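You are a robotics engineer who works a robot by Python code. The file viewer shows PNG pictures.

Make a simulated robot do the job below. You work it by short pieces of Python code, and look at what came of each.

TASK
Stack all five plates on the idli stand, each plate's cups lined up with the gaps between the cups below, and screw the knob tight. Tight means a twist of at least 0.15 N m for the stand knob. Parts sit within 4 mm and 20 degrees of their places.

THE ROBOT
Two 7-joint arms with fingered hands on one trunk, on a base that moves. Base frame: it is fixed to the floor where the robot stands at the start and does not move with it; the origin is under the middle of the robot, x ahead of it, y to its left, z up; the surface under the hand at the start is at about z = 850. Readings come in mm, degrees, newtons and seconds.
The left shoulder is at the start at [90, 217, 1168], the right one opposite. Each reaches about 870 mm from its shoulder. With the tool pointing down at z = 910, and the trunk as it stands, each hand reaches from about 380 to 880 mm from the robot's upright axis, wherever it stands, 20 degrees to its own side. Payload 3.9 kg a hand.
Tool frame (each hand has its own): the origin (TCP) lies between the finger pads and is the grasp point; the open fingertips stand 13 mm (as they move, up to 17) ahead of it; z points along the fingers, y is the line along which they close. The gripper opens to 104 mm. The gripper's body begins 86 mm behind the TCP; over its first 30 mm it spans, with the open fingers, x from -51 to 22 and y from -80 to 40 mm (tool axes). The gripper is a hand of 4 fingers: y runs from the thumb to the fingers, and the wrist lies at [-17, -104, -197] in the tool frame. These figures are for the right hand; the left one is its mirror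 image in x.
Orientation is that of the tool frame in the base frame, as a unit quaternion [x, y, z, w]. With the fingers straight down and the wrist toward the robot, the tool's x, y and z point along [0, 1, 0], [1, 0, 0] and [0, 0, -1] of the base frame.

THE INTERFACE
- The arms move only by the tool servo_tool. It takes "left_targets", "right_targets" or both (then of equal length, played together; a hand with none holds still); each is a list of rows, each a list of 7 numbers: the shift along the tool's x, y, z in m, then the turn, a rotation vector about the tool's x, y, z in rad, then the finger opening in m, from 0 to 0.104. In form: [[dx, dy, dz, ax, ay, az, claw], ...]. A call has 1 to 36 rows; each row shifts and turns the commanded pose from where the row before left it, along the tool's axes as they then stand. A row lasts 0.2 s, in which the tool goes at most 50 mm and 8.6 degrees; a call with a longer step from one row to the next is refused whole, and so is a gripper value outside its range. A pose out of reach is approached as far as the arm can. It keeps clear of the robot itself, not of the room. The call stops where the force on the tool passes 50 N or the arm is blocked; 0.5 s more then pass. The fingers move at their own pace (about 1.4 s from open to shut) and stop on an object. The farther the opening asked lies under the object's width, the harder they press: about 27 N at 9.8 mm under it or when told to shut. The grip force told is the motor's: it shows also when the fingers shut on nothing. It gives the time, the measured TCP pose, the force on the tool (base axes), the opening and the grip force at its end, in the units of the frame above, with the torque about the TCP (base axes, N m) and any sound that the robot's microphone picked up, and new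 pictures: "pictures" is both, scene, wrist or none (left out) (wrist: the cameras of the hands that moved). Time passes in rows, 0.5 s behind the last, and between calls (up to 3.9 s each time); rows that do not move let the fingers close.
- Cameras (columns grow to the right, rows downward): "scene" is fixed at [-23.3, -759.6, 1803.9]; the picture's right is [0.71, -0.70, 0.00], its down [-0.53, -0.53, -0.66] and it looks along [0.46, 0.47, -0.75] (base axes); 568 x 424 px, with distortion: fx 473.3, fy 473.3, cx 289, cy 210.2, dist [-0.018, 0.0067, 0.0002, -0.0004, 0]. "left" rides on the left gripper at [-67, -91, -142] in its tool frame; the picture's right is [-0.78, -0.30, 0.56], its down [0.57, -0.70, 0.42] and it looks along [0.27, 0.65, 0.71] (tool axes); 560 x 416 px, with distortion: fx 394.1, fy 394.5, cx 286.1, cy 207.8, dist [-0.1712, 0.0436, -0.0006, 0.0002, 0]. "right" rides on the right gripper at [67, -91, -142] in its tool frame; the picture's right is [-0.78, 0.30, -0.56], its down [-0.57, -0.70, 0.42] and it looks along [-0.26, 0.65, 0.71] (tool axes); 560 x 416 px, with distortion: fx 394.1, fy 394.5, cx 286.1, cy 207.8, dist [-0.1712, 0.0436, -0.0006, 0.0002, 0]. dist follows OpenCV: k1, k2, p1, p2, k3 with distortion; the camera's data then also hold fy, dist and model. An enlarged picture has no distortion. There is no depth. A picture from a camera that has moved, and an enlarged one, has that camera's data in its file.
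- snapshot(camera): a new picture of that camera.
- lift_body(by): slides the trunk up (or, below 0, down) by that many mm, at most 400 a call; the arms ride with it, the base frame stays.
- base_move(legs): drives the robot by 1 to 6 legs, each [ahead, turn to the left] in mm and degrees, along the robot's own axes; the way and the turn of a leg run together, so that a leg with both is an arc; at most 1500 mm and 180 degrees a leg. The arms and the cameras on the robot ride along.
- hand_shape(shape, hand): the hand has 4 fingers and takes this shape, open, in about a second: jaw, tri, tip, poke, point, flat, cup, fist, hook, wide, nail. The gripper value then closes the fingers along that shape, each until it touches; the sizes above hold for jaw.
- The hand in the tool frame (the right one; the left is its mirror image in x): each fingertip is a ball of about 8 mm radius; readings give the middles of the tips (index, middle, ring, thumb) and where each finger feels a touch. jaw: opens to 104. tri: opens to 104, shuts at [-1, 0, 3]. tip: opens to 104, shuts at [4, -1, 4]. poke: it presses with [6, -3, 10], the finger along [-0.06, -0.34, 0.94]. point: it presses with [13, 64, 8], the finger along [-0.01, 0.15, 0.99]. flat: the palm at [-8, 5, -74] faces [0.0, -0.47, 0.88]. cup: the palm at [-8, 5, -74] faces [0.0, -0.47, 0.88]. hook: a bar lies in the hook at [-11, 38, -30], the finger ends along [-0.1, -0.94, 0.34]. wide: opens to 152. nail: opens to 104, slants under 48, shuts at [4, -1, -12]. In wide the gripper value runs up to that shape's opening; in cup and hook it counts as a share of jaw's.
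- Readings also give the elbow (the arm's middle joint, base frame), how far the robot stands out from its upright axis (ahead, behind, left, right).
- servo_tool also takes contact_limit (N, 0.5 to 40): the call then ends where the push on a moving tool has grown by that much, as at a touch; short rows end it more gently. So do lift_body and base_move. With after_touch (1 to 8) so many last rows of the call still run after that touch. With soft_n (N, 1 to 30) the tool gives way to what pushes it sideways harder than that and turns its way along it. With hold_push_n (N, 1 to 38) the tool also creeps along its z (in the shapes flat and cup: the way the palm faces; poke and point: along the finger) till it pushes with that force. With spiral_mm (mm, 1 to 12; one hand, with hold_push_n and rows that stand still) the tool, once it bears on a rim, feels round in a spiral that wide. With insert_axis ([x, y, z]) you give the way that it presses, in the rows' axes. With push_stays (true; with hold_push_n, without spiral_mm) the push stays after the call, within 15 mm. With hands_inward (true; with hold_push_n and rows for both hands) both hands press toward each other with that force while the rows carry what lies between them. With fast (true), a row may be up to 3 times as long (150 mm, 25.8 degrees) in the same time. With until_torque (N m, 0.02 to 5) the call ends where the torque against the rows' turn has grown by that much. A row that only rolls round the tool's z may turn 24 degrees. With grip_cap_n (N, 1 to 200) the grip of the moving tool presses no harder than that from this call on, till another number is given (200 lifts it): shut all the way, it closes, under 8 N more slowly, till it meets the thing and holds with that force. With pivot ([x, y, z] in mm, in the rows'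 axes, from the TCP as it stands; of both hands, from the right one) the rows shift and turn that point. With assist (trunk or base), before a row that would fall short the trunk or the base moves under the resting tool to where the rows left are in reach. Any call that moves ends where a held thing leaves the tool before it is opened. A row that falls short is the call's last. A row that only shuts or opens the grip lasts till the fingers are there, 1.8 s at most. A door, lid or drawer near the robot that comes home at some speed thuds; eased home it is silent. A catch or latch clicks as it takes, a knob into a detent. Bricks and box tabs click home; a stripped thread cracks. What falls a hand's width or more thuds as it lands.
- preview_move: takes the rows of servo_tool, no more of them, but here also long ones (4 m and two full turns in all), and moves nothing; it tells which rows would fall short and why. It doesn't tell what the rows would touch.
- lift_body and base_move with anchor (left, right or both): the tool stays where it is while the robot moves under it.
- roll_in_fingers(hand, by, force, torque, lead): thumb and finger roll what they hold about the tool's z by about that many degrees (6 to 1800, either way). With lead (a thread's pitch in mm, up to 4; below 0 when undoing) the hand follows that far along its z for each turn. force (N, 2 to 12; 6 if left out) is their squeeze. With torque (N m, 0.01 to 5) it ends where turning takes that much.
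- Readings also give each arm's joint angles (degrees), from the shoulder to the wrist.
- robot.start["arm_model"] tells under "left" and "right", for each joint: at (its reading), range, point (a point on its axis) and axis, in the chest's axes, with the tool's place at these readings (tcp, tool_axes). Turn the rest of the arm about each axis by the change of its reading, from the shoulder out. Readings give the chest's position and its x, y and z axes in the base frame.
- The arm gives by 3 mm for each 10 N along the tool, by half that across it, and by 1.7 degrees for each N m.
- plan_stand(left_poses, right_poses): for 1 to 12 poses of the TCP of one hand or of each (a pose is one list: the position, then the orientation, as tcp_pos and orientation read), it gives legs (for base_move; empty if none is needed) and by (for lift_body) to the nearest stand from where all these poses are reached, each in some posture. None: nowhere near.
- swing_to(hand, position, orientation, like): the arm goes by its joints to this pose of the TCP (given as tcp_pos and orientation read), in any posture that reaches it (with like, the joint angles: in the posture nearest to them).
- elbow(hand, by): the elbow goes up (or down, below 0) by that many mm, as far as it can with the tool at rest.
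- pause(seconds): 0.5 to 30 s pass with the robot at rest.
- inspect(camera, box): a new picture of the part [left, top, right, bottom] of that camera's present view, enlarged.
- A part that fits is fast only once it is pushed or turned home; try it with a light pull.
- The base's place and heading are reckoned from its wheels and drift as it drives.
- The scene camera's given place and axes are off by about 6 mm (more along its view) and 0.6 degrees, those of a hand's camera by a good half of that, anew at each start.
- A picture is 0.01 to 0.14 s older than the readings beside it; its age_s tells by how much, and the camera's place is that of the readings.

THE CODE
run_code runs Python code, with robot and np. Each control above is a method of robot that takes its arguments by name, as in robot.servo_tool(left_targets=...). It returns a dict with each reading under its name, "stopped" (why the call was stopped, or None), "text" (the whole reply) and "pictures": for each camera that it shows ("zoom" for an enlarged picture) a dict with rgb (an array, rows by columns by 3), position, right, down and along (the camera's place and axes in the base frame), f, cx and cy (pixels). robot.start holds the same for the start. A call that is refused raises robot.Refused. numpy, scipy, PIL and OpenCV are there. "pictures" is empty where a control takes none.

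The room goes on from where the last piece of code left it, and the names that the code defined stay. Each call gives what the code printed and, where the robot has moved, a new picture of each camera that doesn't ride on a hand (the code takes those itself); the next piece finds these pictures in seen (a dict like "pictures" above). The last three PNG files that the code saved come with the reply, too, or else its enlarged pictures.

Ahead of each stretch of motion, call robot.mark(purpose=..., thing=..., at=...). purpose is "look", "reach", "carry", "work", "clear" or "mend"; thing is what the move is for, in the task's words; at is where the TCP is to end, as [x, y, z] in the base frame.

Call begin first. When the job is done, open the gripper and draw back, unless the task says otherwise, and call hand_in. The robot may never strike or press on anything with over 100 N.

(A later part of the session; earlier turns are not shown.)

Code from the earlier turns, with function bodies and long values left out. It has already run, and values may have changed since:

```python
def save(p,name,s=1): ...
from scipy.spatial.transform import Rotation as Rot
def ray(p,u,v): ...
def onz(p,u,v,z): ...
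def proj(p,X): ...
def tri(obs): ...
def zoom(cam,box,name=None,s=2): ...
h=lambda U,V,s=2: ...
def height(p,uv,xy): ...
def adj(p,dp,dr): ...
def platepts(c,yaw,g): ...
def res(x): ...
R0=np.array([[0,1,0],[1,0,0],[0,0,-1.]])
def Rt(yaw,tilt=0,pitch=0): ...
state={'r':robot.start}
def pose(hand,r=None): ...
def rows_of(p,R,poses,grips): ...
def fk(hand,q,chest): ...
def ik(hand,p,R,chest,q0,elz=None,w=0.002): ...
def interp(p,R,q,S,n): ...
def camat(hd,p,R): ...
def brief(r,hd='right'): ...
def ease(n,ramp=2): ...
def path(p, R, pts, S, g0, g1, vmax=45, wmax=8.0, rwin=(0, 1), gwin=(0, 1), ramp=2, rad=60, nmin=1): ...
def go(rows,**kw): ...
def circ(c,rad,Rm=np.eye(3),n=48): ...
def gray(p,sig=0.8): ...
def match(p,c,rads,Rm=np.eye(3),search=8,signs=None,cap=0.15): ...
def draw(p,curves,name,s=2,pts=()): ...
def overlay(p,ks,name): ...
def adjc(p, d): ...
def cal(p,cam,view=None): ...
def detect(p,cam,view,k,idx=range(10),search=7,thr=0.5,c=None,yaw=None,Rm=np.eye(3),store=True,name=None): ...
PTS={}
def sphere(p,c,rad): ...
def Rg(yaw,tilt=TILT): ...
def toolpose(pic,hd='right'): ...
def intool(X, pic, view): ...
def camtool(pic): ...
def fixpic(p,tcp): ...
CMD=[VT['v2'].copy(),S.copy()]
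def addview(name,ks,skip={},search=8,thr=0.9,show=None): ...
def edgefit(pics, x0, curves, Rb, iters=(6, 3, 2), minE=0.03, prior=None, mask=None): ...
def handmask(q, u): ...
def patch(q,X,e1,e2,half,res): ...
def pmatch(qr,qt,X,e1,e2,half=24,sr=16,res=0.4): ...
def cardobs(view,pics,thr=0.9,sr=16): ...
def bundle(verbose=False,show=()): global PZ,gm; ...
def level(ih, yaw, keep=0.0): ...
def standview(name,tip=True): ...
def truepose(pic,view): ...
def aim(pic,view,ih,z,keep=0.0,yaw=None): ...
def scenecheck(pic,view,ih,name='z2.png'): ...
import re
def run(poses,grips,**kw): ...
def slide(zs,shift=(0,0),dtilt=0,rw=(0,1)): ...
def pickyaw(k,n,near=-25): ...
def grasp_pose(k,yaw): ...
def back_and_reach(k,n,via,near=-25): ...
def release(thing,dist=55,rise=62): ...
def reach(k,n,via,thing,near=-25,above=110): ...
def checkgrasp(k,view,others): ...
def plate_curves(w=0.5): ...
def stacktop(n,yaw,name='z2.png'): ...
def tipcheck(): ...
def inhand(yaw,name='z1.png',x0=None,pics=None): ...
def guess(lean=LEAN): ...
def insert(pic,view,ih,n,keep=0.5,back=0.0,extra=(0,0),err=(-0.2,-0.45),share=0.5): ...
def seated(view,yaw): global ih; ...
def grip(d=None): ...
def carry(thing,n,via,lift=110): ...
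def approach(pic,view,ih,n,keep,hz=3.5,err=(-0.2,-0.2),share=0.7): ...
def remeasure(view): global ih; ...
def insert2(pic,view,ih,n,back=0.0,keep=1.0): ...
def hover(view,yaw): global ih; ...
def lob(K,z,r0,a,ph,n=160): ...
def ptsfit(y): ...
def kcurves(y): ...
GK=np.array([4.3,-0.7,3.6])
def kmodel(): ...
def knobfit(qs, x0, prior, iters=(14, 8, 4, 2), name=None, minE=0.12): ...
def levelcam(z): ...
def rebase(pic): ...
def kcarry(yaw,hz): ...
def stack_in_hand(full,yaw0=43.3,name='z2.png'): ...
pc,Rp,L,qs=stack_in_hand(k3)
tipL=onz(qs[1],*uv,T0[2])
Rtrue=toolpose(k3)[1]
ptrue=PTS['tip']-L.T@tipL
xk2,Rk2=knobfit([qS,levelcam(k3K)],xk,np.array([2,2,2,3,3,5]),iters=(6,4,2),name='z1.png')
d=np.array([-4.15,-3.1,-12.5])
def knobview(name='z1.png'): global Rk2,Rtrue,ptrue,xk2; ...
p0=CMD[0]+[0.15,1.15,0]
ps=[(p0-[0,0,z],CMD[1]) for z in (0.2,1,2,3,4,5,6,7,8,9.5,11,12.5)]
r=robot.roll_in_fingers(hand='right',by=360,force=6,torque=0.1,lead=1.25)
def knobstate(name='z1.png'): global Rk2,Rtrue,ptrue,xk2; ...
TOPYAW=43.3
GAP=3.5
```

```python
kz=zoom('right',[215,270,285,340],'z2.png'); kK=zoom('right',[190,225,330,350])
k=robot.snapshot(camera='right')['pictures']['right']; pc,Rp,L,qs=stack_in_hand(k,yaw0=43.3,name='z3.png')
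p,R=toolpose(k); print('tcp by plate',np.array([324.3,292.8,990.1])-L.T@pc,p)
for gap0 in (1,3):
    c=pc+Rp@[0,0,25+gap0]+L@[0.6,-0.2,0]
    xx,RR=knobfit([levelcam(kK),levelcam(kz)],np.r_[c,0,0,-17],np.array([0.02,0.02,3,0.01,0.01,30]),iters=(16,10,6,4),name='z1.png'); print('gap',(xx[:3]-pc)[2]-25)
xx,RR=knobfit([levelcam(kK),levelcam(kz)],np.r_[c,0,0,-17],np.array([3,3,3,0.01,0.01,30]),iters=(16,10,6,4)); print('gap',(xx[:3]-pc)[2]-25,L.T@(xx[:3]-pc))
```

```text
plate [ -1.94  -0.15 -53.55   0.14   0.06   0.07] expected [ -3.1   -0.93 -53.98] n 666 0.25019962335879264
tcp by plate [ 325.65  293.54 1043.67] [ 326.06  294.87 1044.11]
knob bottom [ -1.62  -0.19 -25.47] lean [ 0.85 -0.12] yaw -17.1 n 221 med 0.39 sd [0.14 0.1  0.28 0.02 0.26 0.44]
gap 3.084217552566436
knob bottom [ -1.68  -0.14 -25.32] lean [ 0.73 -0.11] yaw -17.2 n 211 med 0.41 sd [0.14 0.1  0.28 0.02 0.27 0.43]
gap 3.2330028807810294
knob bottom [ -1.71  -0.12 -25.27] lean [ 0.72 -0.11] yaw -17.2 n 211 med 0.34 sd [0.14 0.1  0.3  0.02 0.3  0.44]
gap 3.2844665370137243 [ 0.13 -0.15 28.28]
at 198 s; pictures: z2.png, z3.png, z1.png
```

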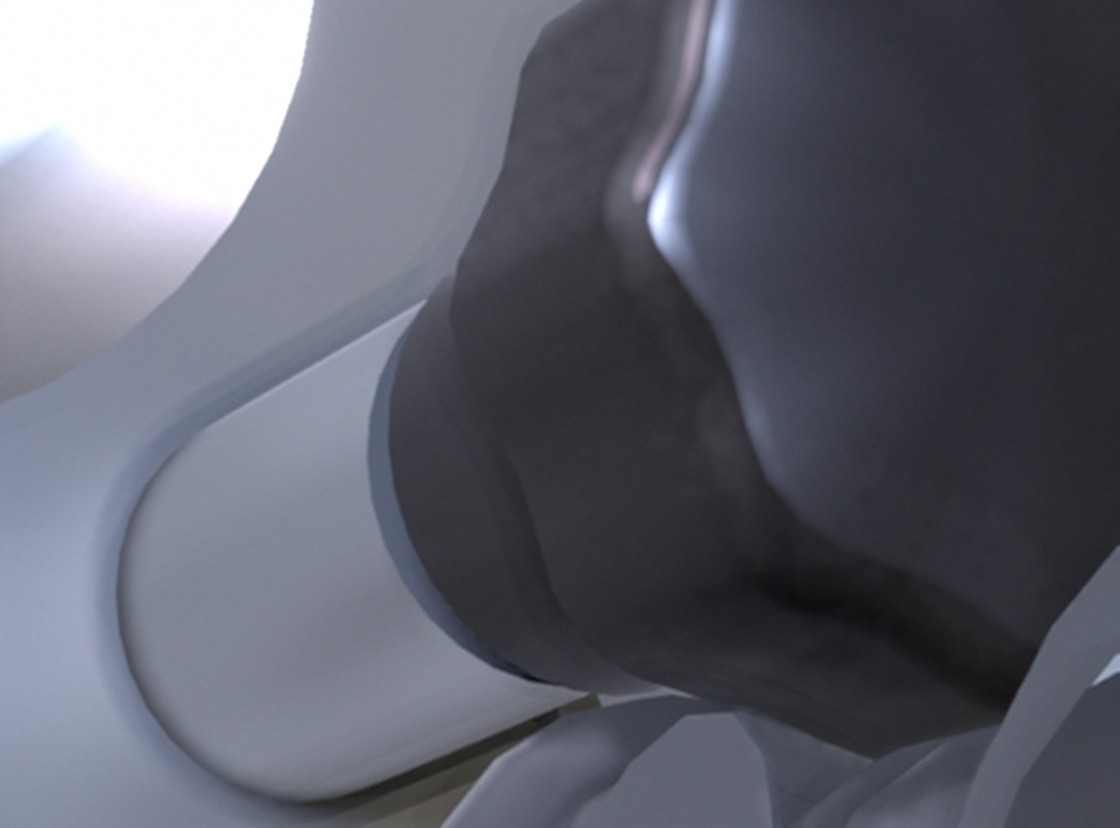

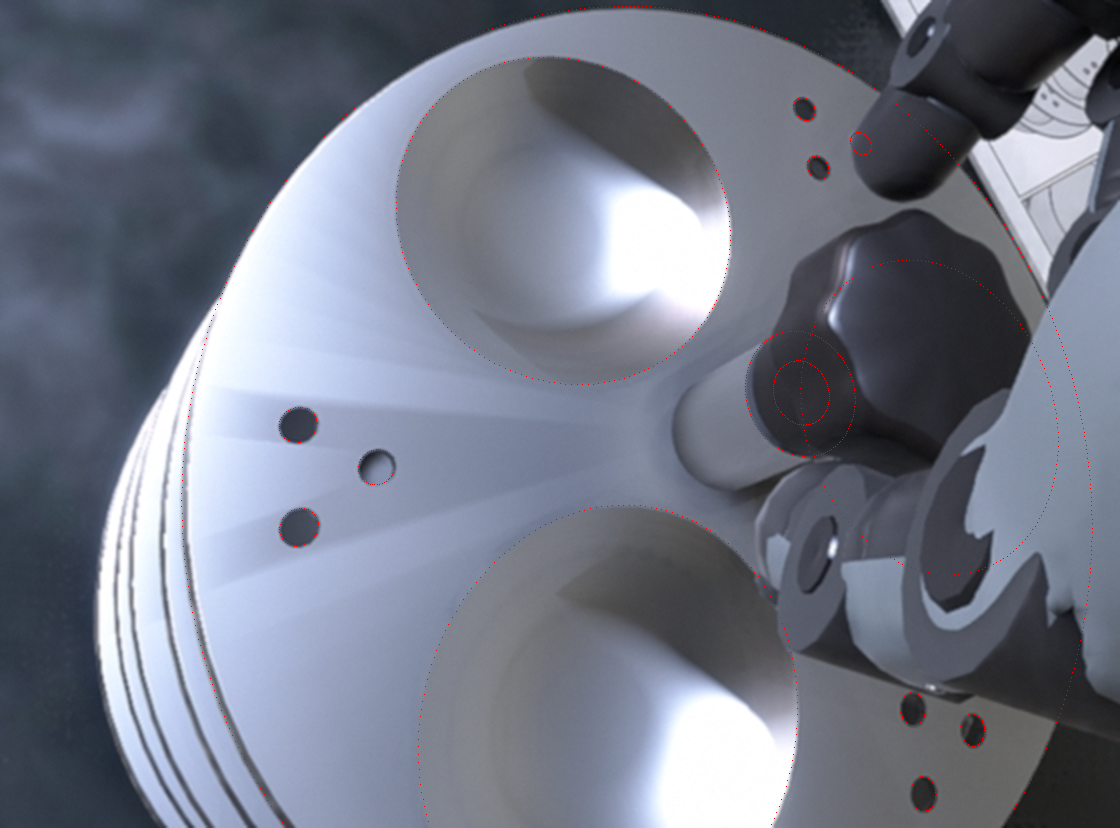

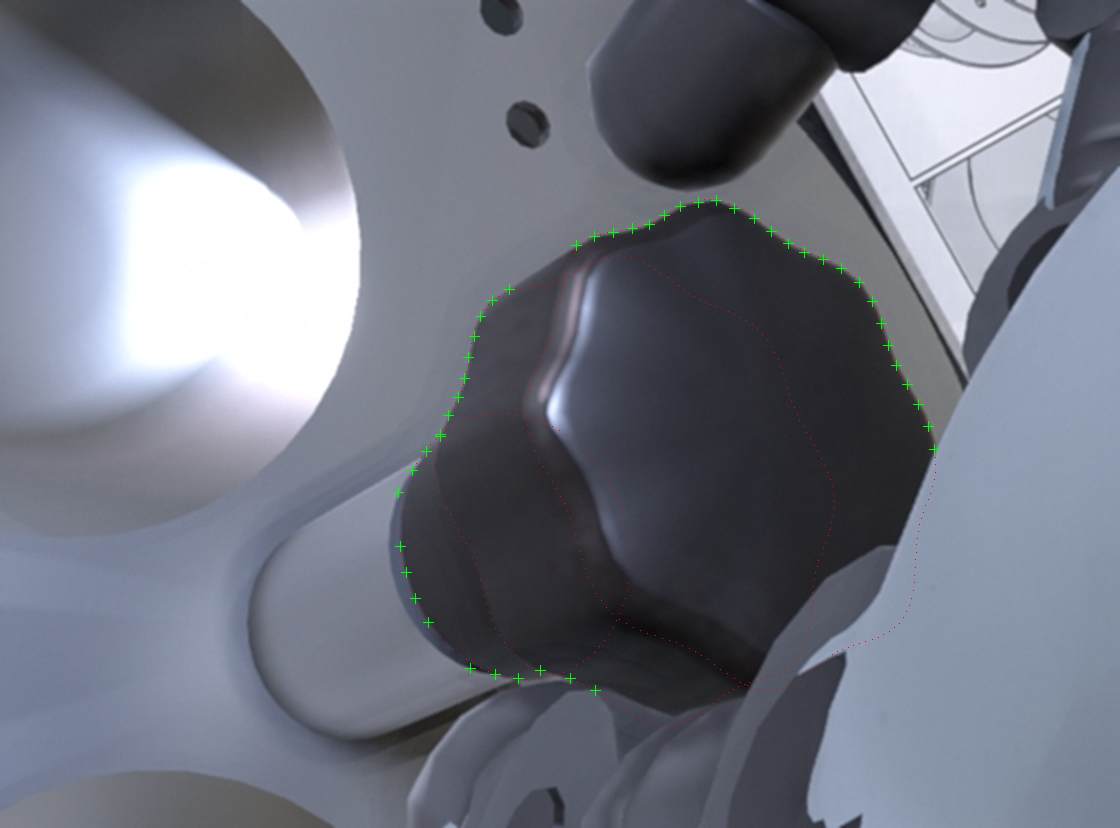

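```python
r=robot.roll_in_fingers(hand='right',by=960,force=6,torque=0.1,lead=1.25); state['r']=r; brief(r); print([l for l in r['text'].split('\n') if not l.startswith(('left','right_','chest','trunk','stands','robot'))])
def knobstate(gap0,name='z1.png'):
    global xk2,Rk2,ptrue,Rtrue,pc,Rp,L,TOPYAW
    import io,contextlib
    k=robot.snapshot(camera='right')['pictures']['right']; kz=zoom('right',[215,270,285,340],'z3.png'); kK=zoom('right',[190,225,330,350])
    pc,Rp,L,qs=stack_in_hand(k,yaw0=TOPYAW); Rtrue=toolpose(k)[1]; ax=L.T@Rp[:,0]; print('top plate yaw %.1f'%np.degrees(np.arctan2(ax[1],ax[0])),'tool yaw %.1f'%np.degrees(np.arctan2(Rtrue[1,1],Rtrue[0,1])))
    c=pc+Rp@[0,0,25+gap0]; best=None
    for y in np.arange(0,45,11):
        with contextlib.redirect_stdout(io.StringIO()) as f: xx,RR=knobfit([levelcam(kK)],np.r_[c,0,0,y],np.array([1,1,2,0.01,0.01,30]),iters=(16,10,6,4))
        m=re.search(r' n (\d+) med ([\d.]+)',f.getvalue()); sc=float(m.group(2))/int(m.group(1))**2
        if best is None or sc<best[0]: best=(sc,xx)
    xk2,Rk2=knobfit([levelcam(kK),levelcam(kz)],np.r_[c,0,0,best[1][5]],np.array([1,1,2,0.01,0.01,30]),iters=(10,6,4),name=name)
    ax=L.T@Rk2[:,0]; print('gap to hub %.2f'%((xk2[:3]-pc)@Rp[:,2]-25),'knob off plate axis',(L.T@(xk2[:3]-pc))[:2],'knob yaw mod 45: %.1f'%(np.degrees(np.arctan2(ax[1],ax[0]))%45),'head middle in tool',R0.T@(xk2[:3]+[0,0,23.5]))
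knobstate(0.3)
```

```text
t 261.2 stop None tcp [ 325.1  291.2 1041.2] G [ 326.18  291.19 1037.08] F [0.1, -0.1, 0.0] M [0.0, -0.04, 0.0] w 33.8 gf 0.1 elbow [288.4, -142.4, 1162.8] q [50.5, -4.2, -79.5, 98.7, 17.7, -79.1, 58.4] chest z 1348.3
   tips [[9.3, 24.4, 3.6], [-11.1, -2.4, -46.1], [-29.6, -7.0, -54.1], [-0.3, -25.9, 2.3]] {'right_mean force': [-0.09, -0.03, -0.11], 'fingers rolled': 470.0, 'strokes': 8}
['time: 261.2', 'fingers rolled: 470.0', 'strokes: 8']
plate [ -0.61  -0.18 -51.28   0.3    0.18  -0.1 ] expected [ -1.55   0.89 -52.6 ] n 685 0.24177489371525854
top plate yaw 43.2 tool yaw 47.8
knob bottom [ -0.49   0.28 -24.93] lean [1.22 0.33] yaw 30.0 n 210 med 0.62 sd [0.15 0.14 0.31 0.03 0.28 0.62]
gap to hub 1.35 knob off plate axis [ 0.21 -0.1 ] knob yaw mod 45: 32.8 head middle in tool [ 0.28 -0.49  1.43]
at 261 s; pictures: scene, z3.png, z2.png, z1.png
```

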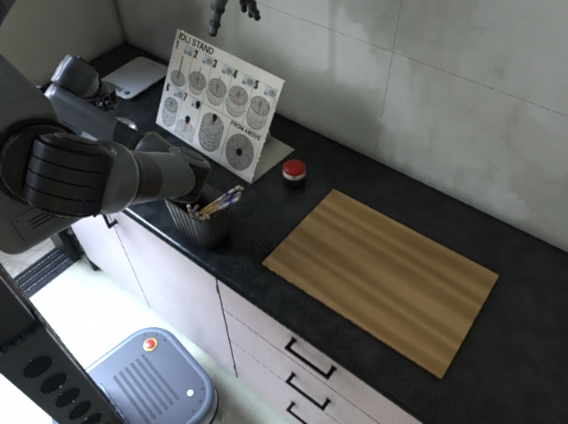

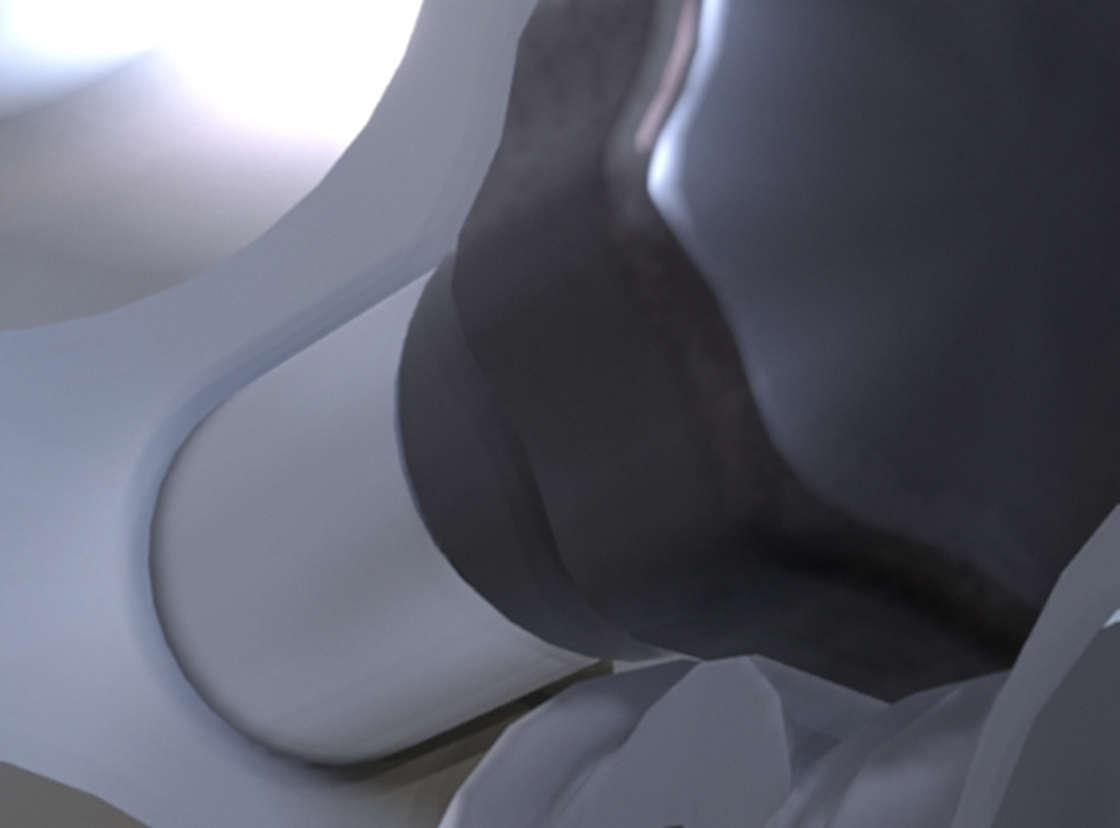

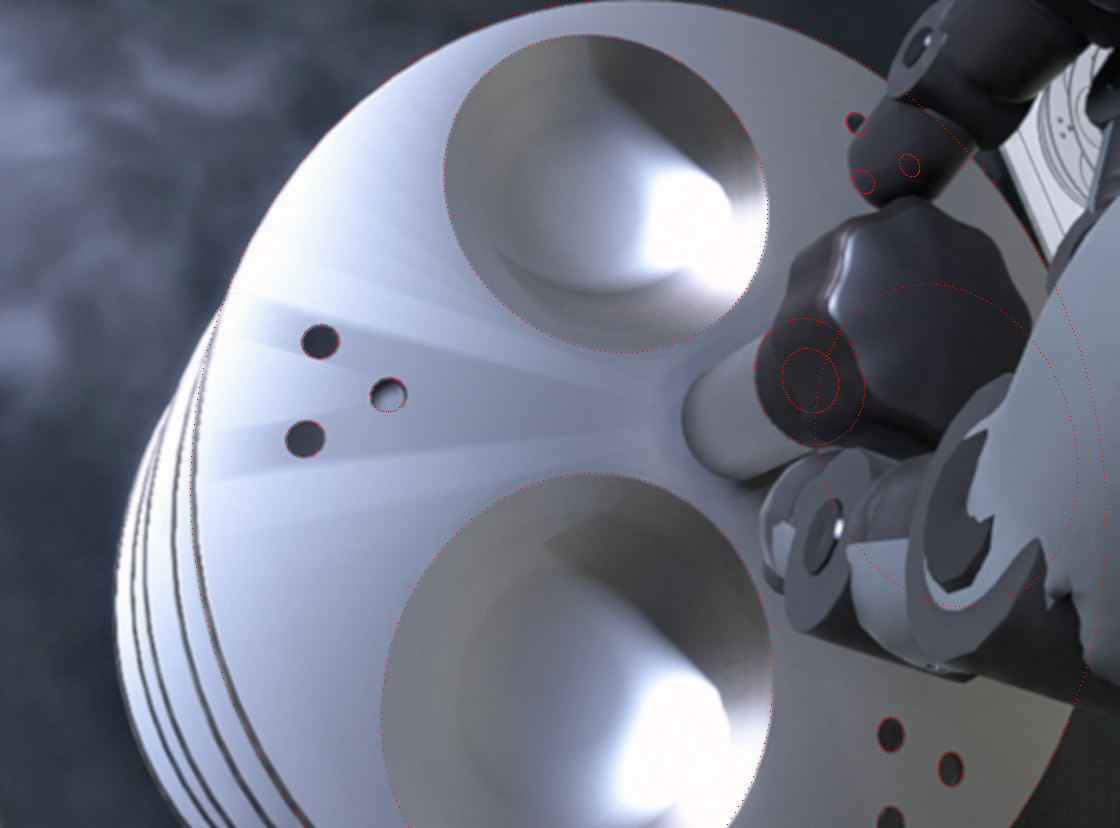

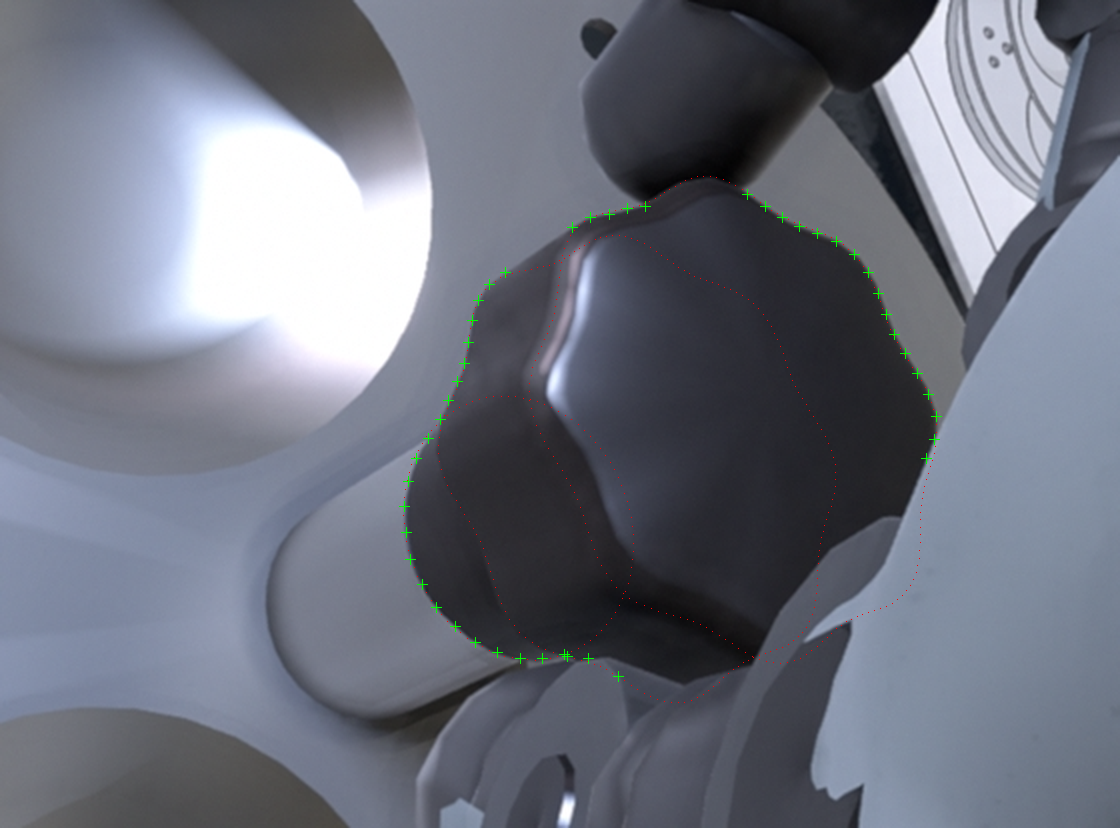

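```python
print(r['text']); print(r.keys())
```

```text
time: 261.2
left_tcp_pos: [603.8, 62.1, 1286.0]
left_orientation: [0.707, 0.707, 0.0, 0.0]
left_force: [-0.4, 0.0, -0.1]
left_mean force: [0.03, 0.03, -0.06]
left_moment: [-0.01, 0.02, 0.01]
left_grip_width: 103.7
left_grasp_force: 0.1
left_shape: jaw
left_fingertips: [[-11.6, 59.2, 3.1], [10.7, 60.4, 3.5], [35.4, 59.1, 0.0], [-0.3, -60.5, 1.2]]
left_joint angles: [93.7, 58.4, -68.4, 91.8, -105.7, 78.6, -124.5]
left_elbow: [322.8, 370.4, 1445.6]
right_tcp_pos: [325.1, 291.2, 1041.2]
right_orientation: [0.358, 0.933, 0.006, -0.01]
right_force: [0.1, -0.1, 0.0]
right_mean force: [-0.09, -0.03, -0.11]
right_moment: [0.0, -0.04, 0.0]
right_grip_width: 33.8
right_grasp_force: 0.1
right_shape: tip
right_fingertips: [[9.3, 24.4, 3.6], [-11.1, -2.4, -46.1], [-29.6, -7.0, -54.1], [-0.3, -25.9, 2.3]]
right_joint angles: [50.5, -4.2, -79.5, 98.7, 17.7, -79.1, 58.4]
right_elbow: [288.4, -142.4, 1162.8]
trunk travel left (down, up): [-802.0, 138.0]
robot x, y, heading: [-2.2, -0.1, 0.2]
stands out: [681.0, 235.0, 438.0, 295.0]
chest position: [1.1, 0.2, 1348.3]
chest axes: [[1.0, 0.0, -0.0001], [0.0, 1.0, -0.0002], [0.0001, 0.0002, 1.0]]
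fingers rolled: 470.0
strokes: 8
dict_keys(['stopped', 'text', 'time', 'left_tcp_pos', 'left_orientation', 'left_force', 'left_mean force', 'left_moment', 'left_grip_width', 'left_grasp_force', 'left_shape', 'left_fingertips', 'left_joint angles', 'left_elbow', 'right_tcp_pos', 'right_orientation', 'right_force', 'right_mean force', 'right_moment', 'right_grip_width', 'right_grasp_force', 'right_shape', 'right_fingertips', 'right_joint angles', 'right_elbow', 'trunk travel left (down, up)', 'robot x, y, heading', 'stands out', 'chest position', 'chest axes', 'fingers rolled', 'strokes', 'pictures'])
at 261 s; pictures: none, as the robot has not moved
```

```python
r=robot.roll_in_fingers(hand='right',by=600,force=6,torque=0.1,lead=1.25); state['r']=r; brief(r); print([l for l in r['text'].split('\n') if not l.startswith(('left','right_','chest','trunk','stands','robot'))])
knobstate(0.3)
```

```text
t 344.5 stop the twist at the wrist rose to the torque asked for tcp [ 323.5  296.4 1039.9] G [ 324.48  296.91 1035.79] F [-0.4, -0.7, -0.1] M [-0.01, 0.0, 0.01] w 34.5 gf 0.1 elbow [317.0, -164.1, 1189.7] q [56.8, 1.8, -78.9, 100.1, 34.0, -63.9, 38.1] chest z 1348.3
   tips [[9.3, 24.4, 3.6], [-10.5, -4.9, -46.8], [-29.4, -7.1, -54.8], [0.4, -26.1, 3.2]] {'right_mean force': [-0.08, -0.28, 0.22], 'right_touch': [None, None, None, [-0.2, -19.3, 4.2]], 'fingers rolled': 456.0, 'strokes': 10}
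['time: 344.5', 'fingers rolled: 456.0', 'strokes: 10', 'stopped: the twist at the wrist rose to the torque asked for']
plate [ -4.6   -3.16 -49.36   0.03   0.02  -4.65] expected [ -3.54  -3.57 -49.  ] n 592 0.22834414735928682
top plate yaw 38.7 tool yaw 70.9
knob bottom [ -3.87  -1.93 -23.35] lean [0. 0.] yaw 36.9 n 144 med 0.54 sd [0.26 0.14 0.4  0.02 0.02 0.71]
gap to hub 1.05 knob off plate axis [-0.23  0.24] knob yaw mod 45: 17.9 head middle in tool [-1.93 -3.87 -0.15]
at 345 s; pictures: scene, z3.png, z2.png, z1.png
```

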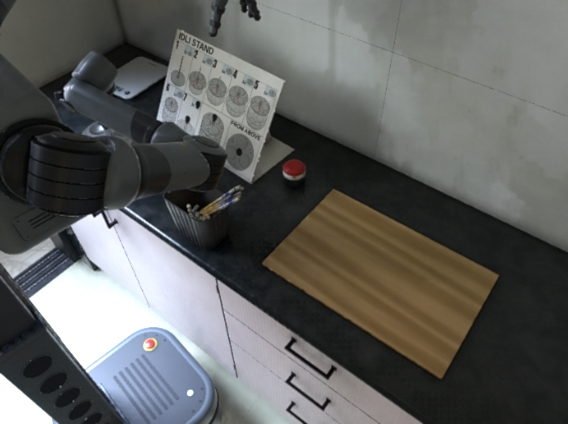

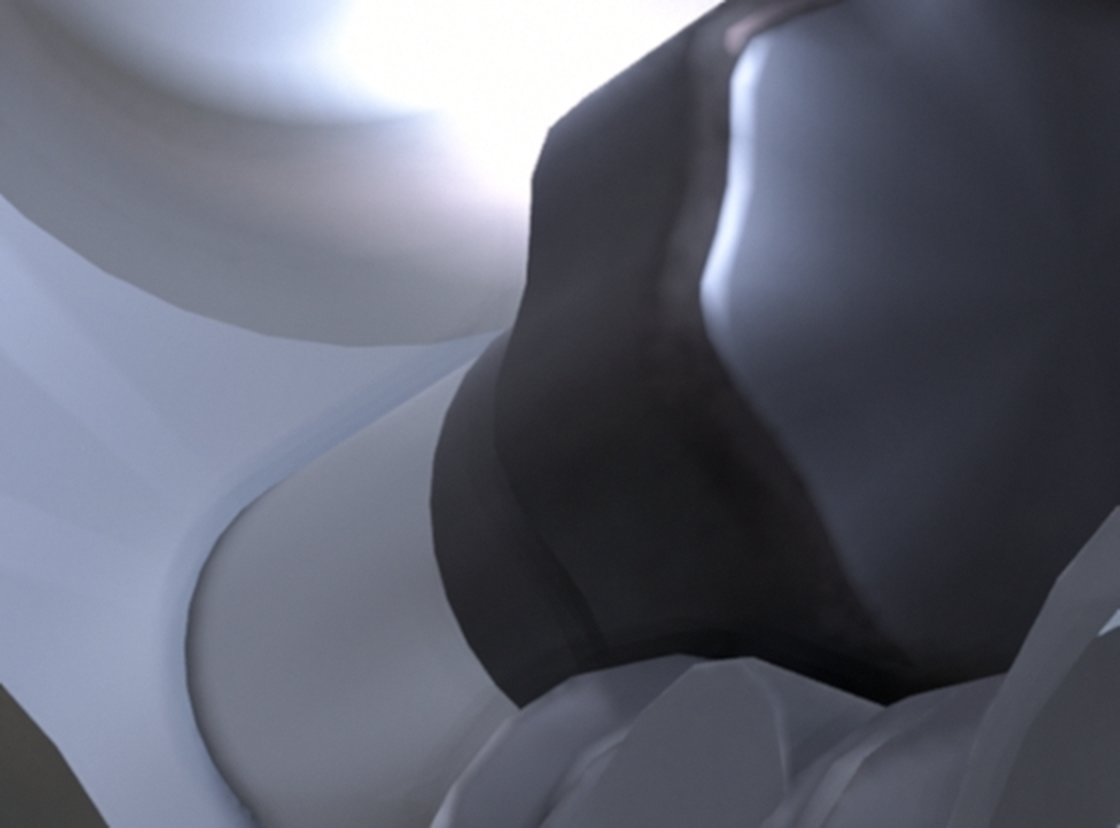

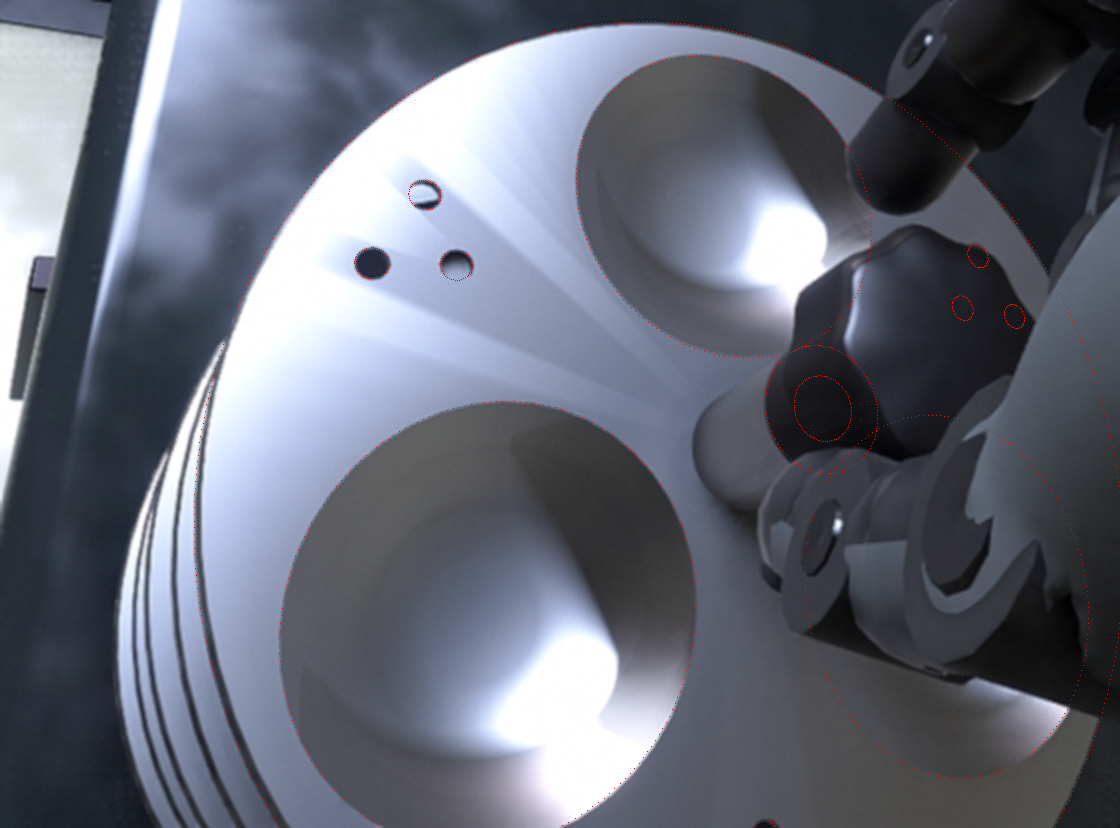

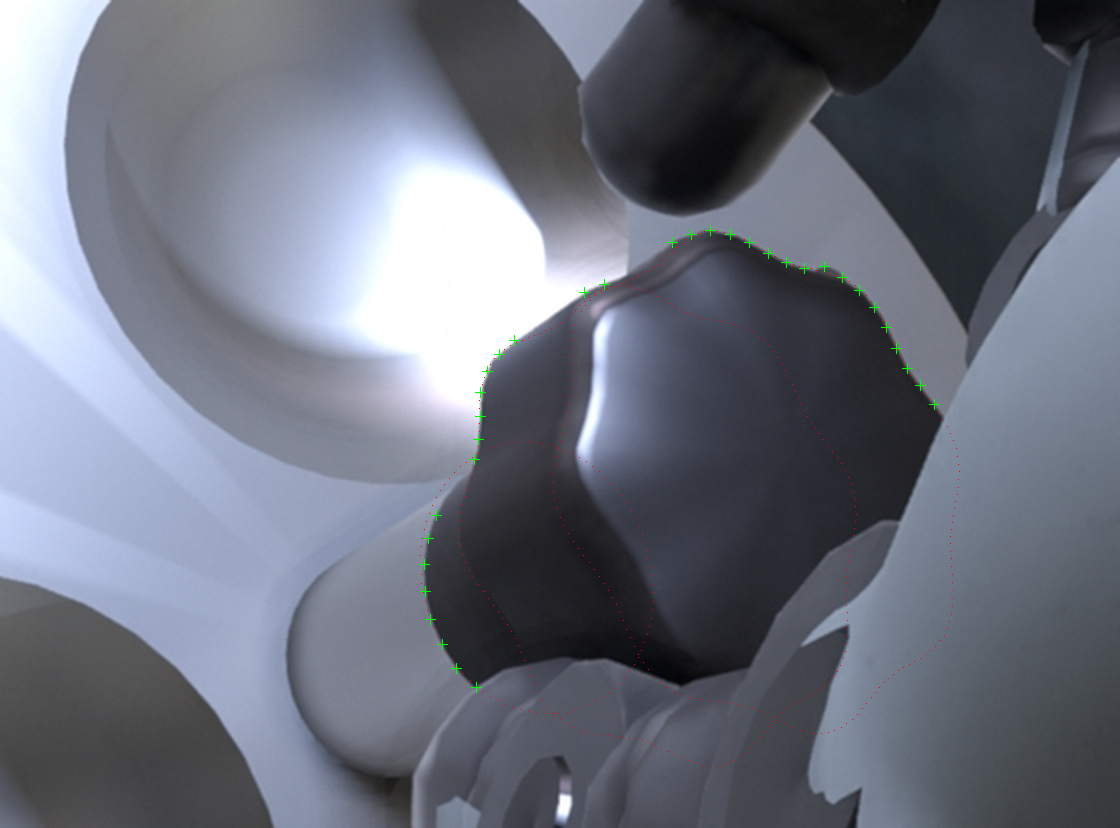

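```python
k=robot.snapshot(camera='right')['pictures']['right']; pcur,Rcur=toolpose(k); CMD[0]=(pcur+pose('right')[0])/2; CMD[1]=Rcur
head=CMD[0]+L.T@(pc+Rp@[0,0,48.5])+[0.2,0,0]; print('head',head,'tool tilt',np.degrees(Rcur[:2,2]))
S=Rt(75.4,0); t=head-S@GK; print(t-CMD[0])
a=interp(CMD[0],CMD[1],t,S,2)
robot.mark(purpose='work',thing='knob',at=[float(v) for v in t])
r=run(a+[a[1]]*4,[40,40,0,0,0,0],grip_cap_n=16); knobstate(0)
```

```text
head [ 323.84  292.28 1038.55] tool tilt [-1.51  1.88]
[ 4.74 -4.18  2.57]
t 347.1 stop None tcp [ 326.6  292.3 1041.5] G [ 327.67  292.76 1037.41] F [-1.8, 0.1, 0.9] M [0.02, 0.04, -0.04] w 26.8 gf 15.9 elbow [324.1, -162.9, 1196.9] q [58.9, 2.5, -78.6, 100.2, 37.3, -63.8, 33.3] chest z 1350.0
   tips [[7.6, 19.8, 4.1], [-11.0, -2.9, -56.2], [-30.3, -5.9, -63.8], [-1.2, -21.0, 2.3]] {'right_mean force': [-1.07, 0.25, 0.04], 'right_touch': [[7.4, 13.4, 4.4], None, None, [1.2, -15.5, 2.6]], "right joints allow a turn about the tool's z of": [50.0, -80.0]}
   cmd [ 328.17  291.88 1042.15] read-cmd [-1.57  0.42 -0.65] rot [ 0.2  -0.26 -0.22]
plate [ -0.84   3.84 -51.63   0.06   0.08  -4.14] expected [  0.44   2.81 -51.93] n 620 0.2787777271377849
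top plate yaw 39.2 tool yaw 75.1
knob bottom [ -1.03   3.34 -25.8 ] lean [ 0.   -0.01] yaw -13.1 n 186 med 0.54 sd [0.14 0.1  0.27 0.03 0.02 0.79]
gap to hub 0.83 knob off plate axis [ 0.42 -0.37] knob yaw mod 45: 17.1 head middle in tool [ 3.34 -1.03  2.3 ]
at 347 s; pictures: scene, z3.png, z2.png, z1.png
```

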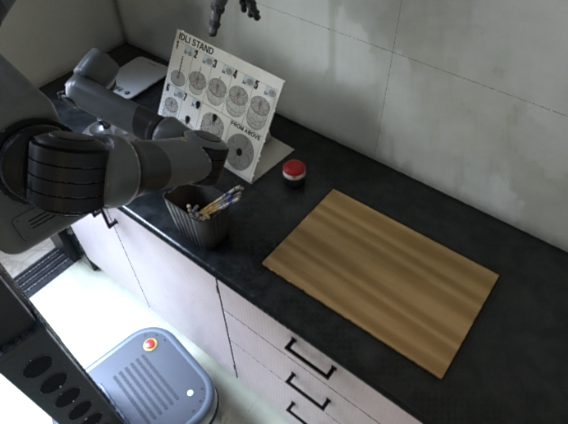

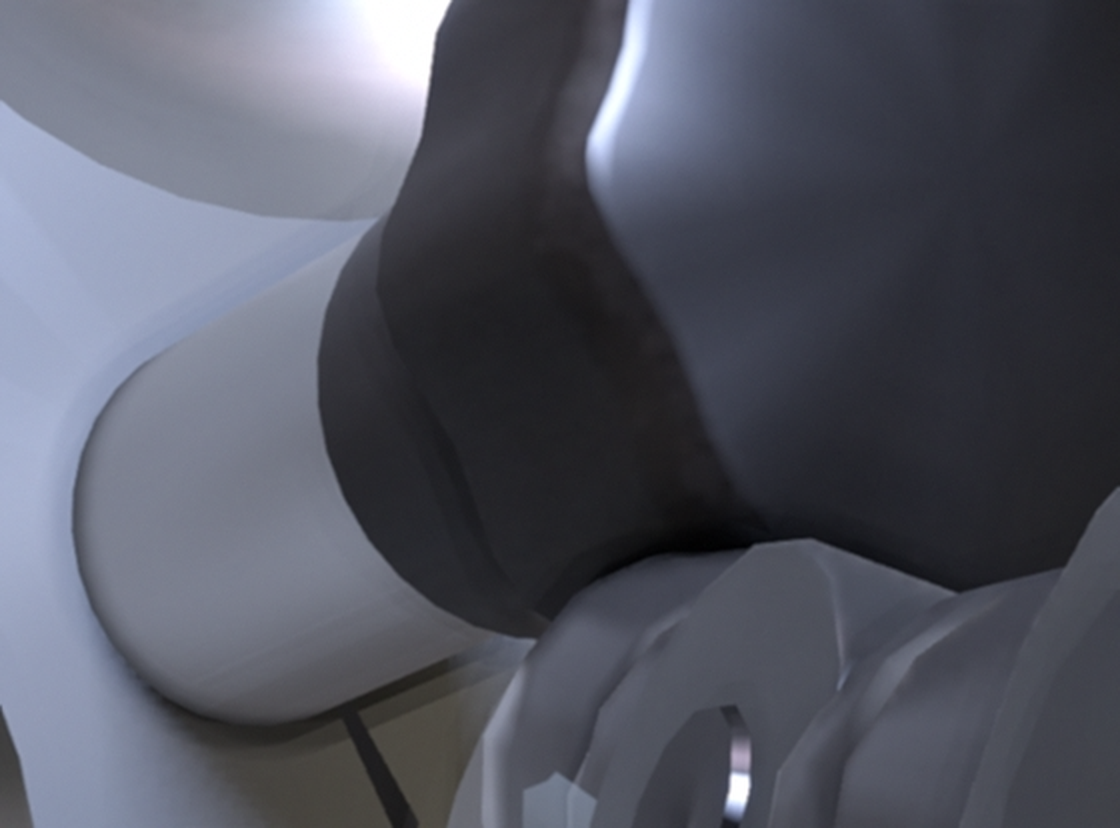

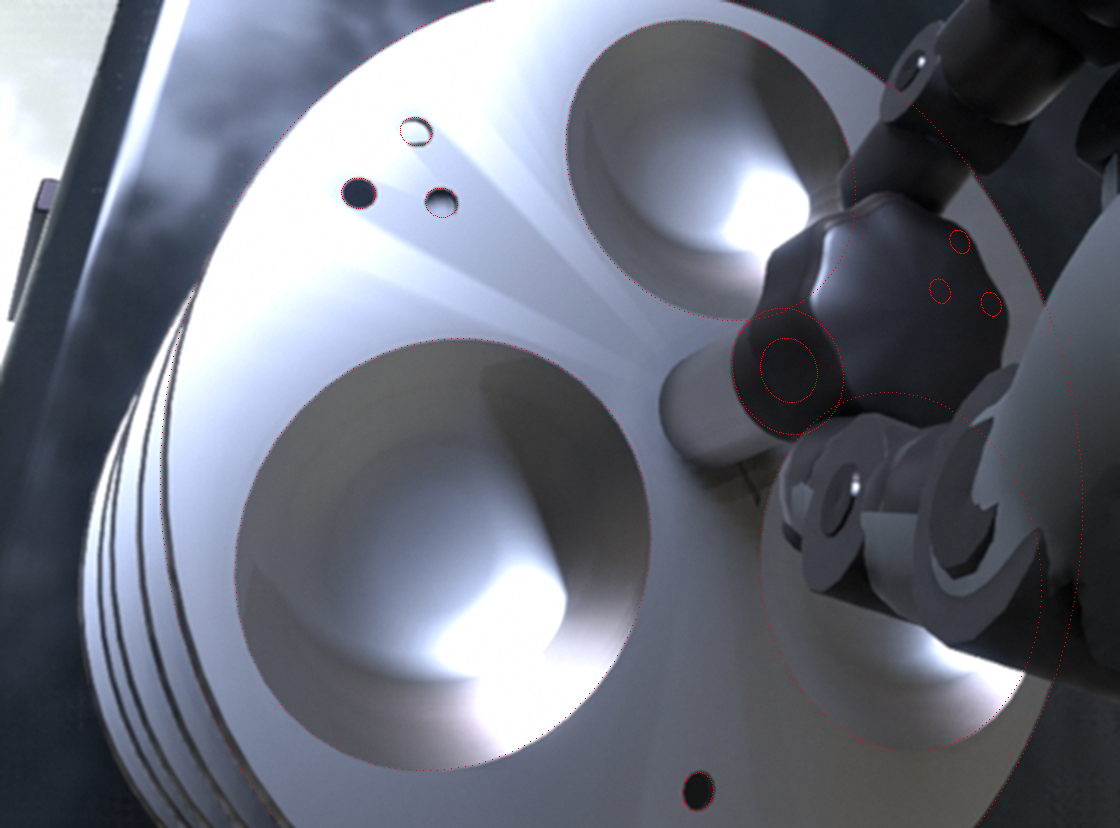

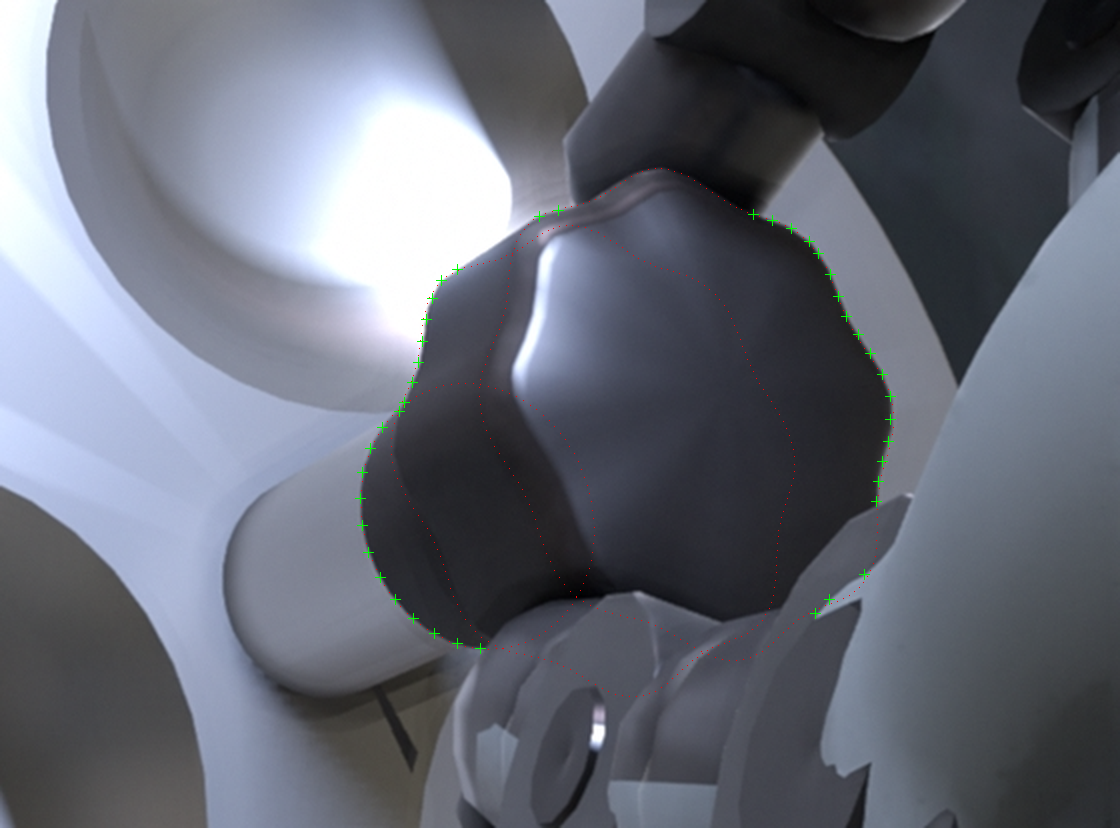

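```python
def twist(angles):
    piv=R0.T@(xk2[:3]+[0,0,23.5]); c=CMD[0]+CMD[1]@piv; out=[]
    for a in angles:
        S=Rot.from_euler('z',-a,degrees=True).as_matrix()@CMD[1]; out.append((c-S@piv,S))
    return out
ps=twist(np.arange(1.5,36,1.5)); r=run(ps,[0]*len(ps),until_torque=0.25); print([l for l in r['text'].split('\n') if not l.startswith(('left','chest','trunk','stands','robot'))])
TOPYAW=38; knobstate(0.5)
```

```text
t 355.4 stop None tcp [ 328.5  289.3 1042.4] G [ 329.6   289.09 1038.3 ] F [3.4, 1.9, 1.2] M [0.05, -0.02, 0.2] w 24.7 gf 15.9 elbow [339.3, -134.0, 1230.3] q [68.1, -1.1, -87.1, 100.0, 27.3, -78.0, 78.6] chest z 1348.8
   tips [[7.6, 19.8, 4.1], [-10.7, -2.0, -57.1], [-29.7, -3.6, -63.9], [0.1, -19.9, 1.9]] {'right_touch': [[6.2, 15.2, 4.9], None, None, [0.5, -13.9, 2.8]], "right joints allow a turn about the tool's z of": [30.0, -120.0]}
   cmd [ 327.65  289.87 1042.15] read-cmd [ 0.85 -0.57  0.25] rot [0.1  0.21 0.33]
['time: 355.4', 'right_tcp_pos: [328.5, 289.3, 1042.4]', 'right_orientation: [0.413, 0.911, 0.0, -0.002]', 'right_force: [3.4, 1.9, 1.2]', 'right_moment: [0.05, -0.02, 0.2]', 'right_grip_width: 24.7', 'right_grasp_force: 15.9', 'right_shape: tip', 'right_fingertips: [[7.6, 19.8, 4.1], [-10.7, -2.0, -57.1], [-29.7, -3.6, -63.9], [0.1, -19.9, 1.9]]', 'right_touch: [[6.2, 15.2, 4.9], -, -, [0.5, -13.9, 2.8]]', 'right_joint angles: [68.1, -1.1, -87.1, 100.0, 27.3, -78.0, 78.6]', 'right_elbow: [339.3, -134.0, 1230.3]', "right joints allow a turn about the tool's z of: [30.0, -120.0]"]
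plate [  1.09   8.25 -52.19   0.     1.24   1.33] expected [ -1.13   5.44 -52.55] n 264 0.20224042357230257
top plate yaw 39.3 tool yaw 41.3
knob bottom [  1.99   7.21 -26.73] lean [ 0. -0.] yaw 35.1 n 24 med 0.62 sd [0.53 0.51 0.95 0.02 0.02 2.14]
gap to hub 0.47 knob off plate axis [ 1.42 -0.2 ] knob yaw mod 45: 31.4 head middle in tool [7.21 1.99 3.23]
at 355 s; pictures: scene, z3.png, z2.png, z1.png
```

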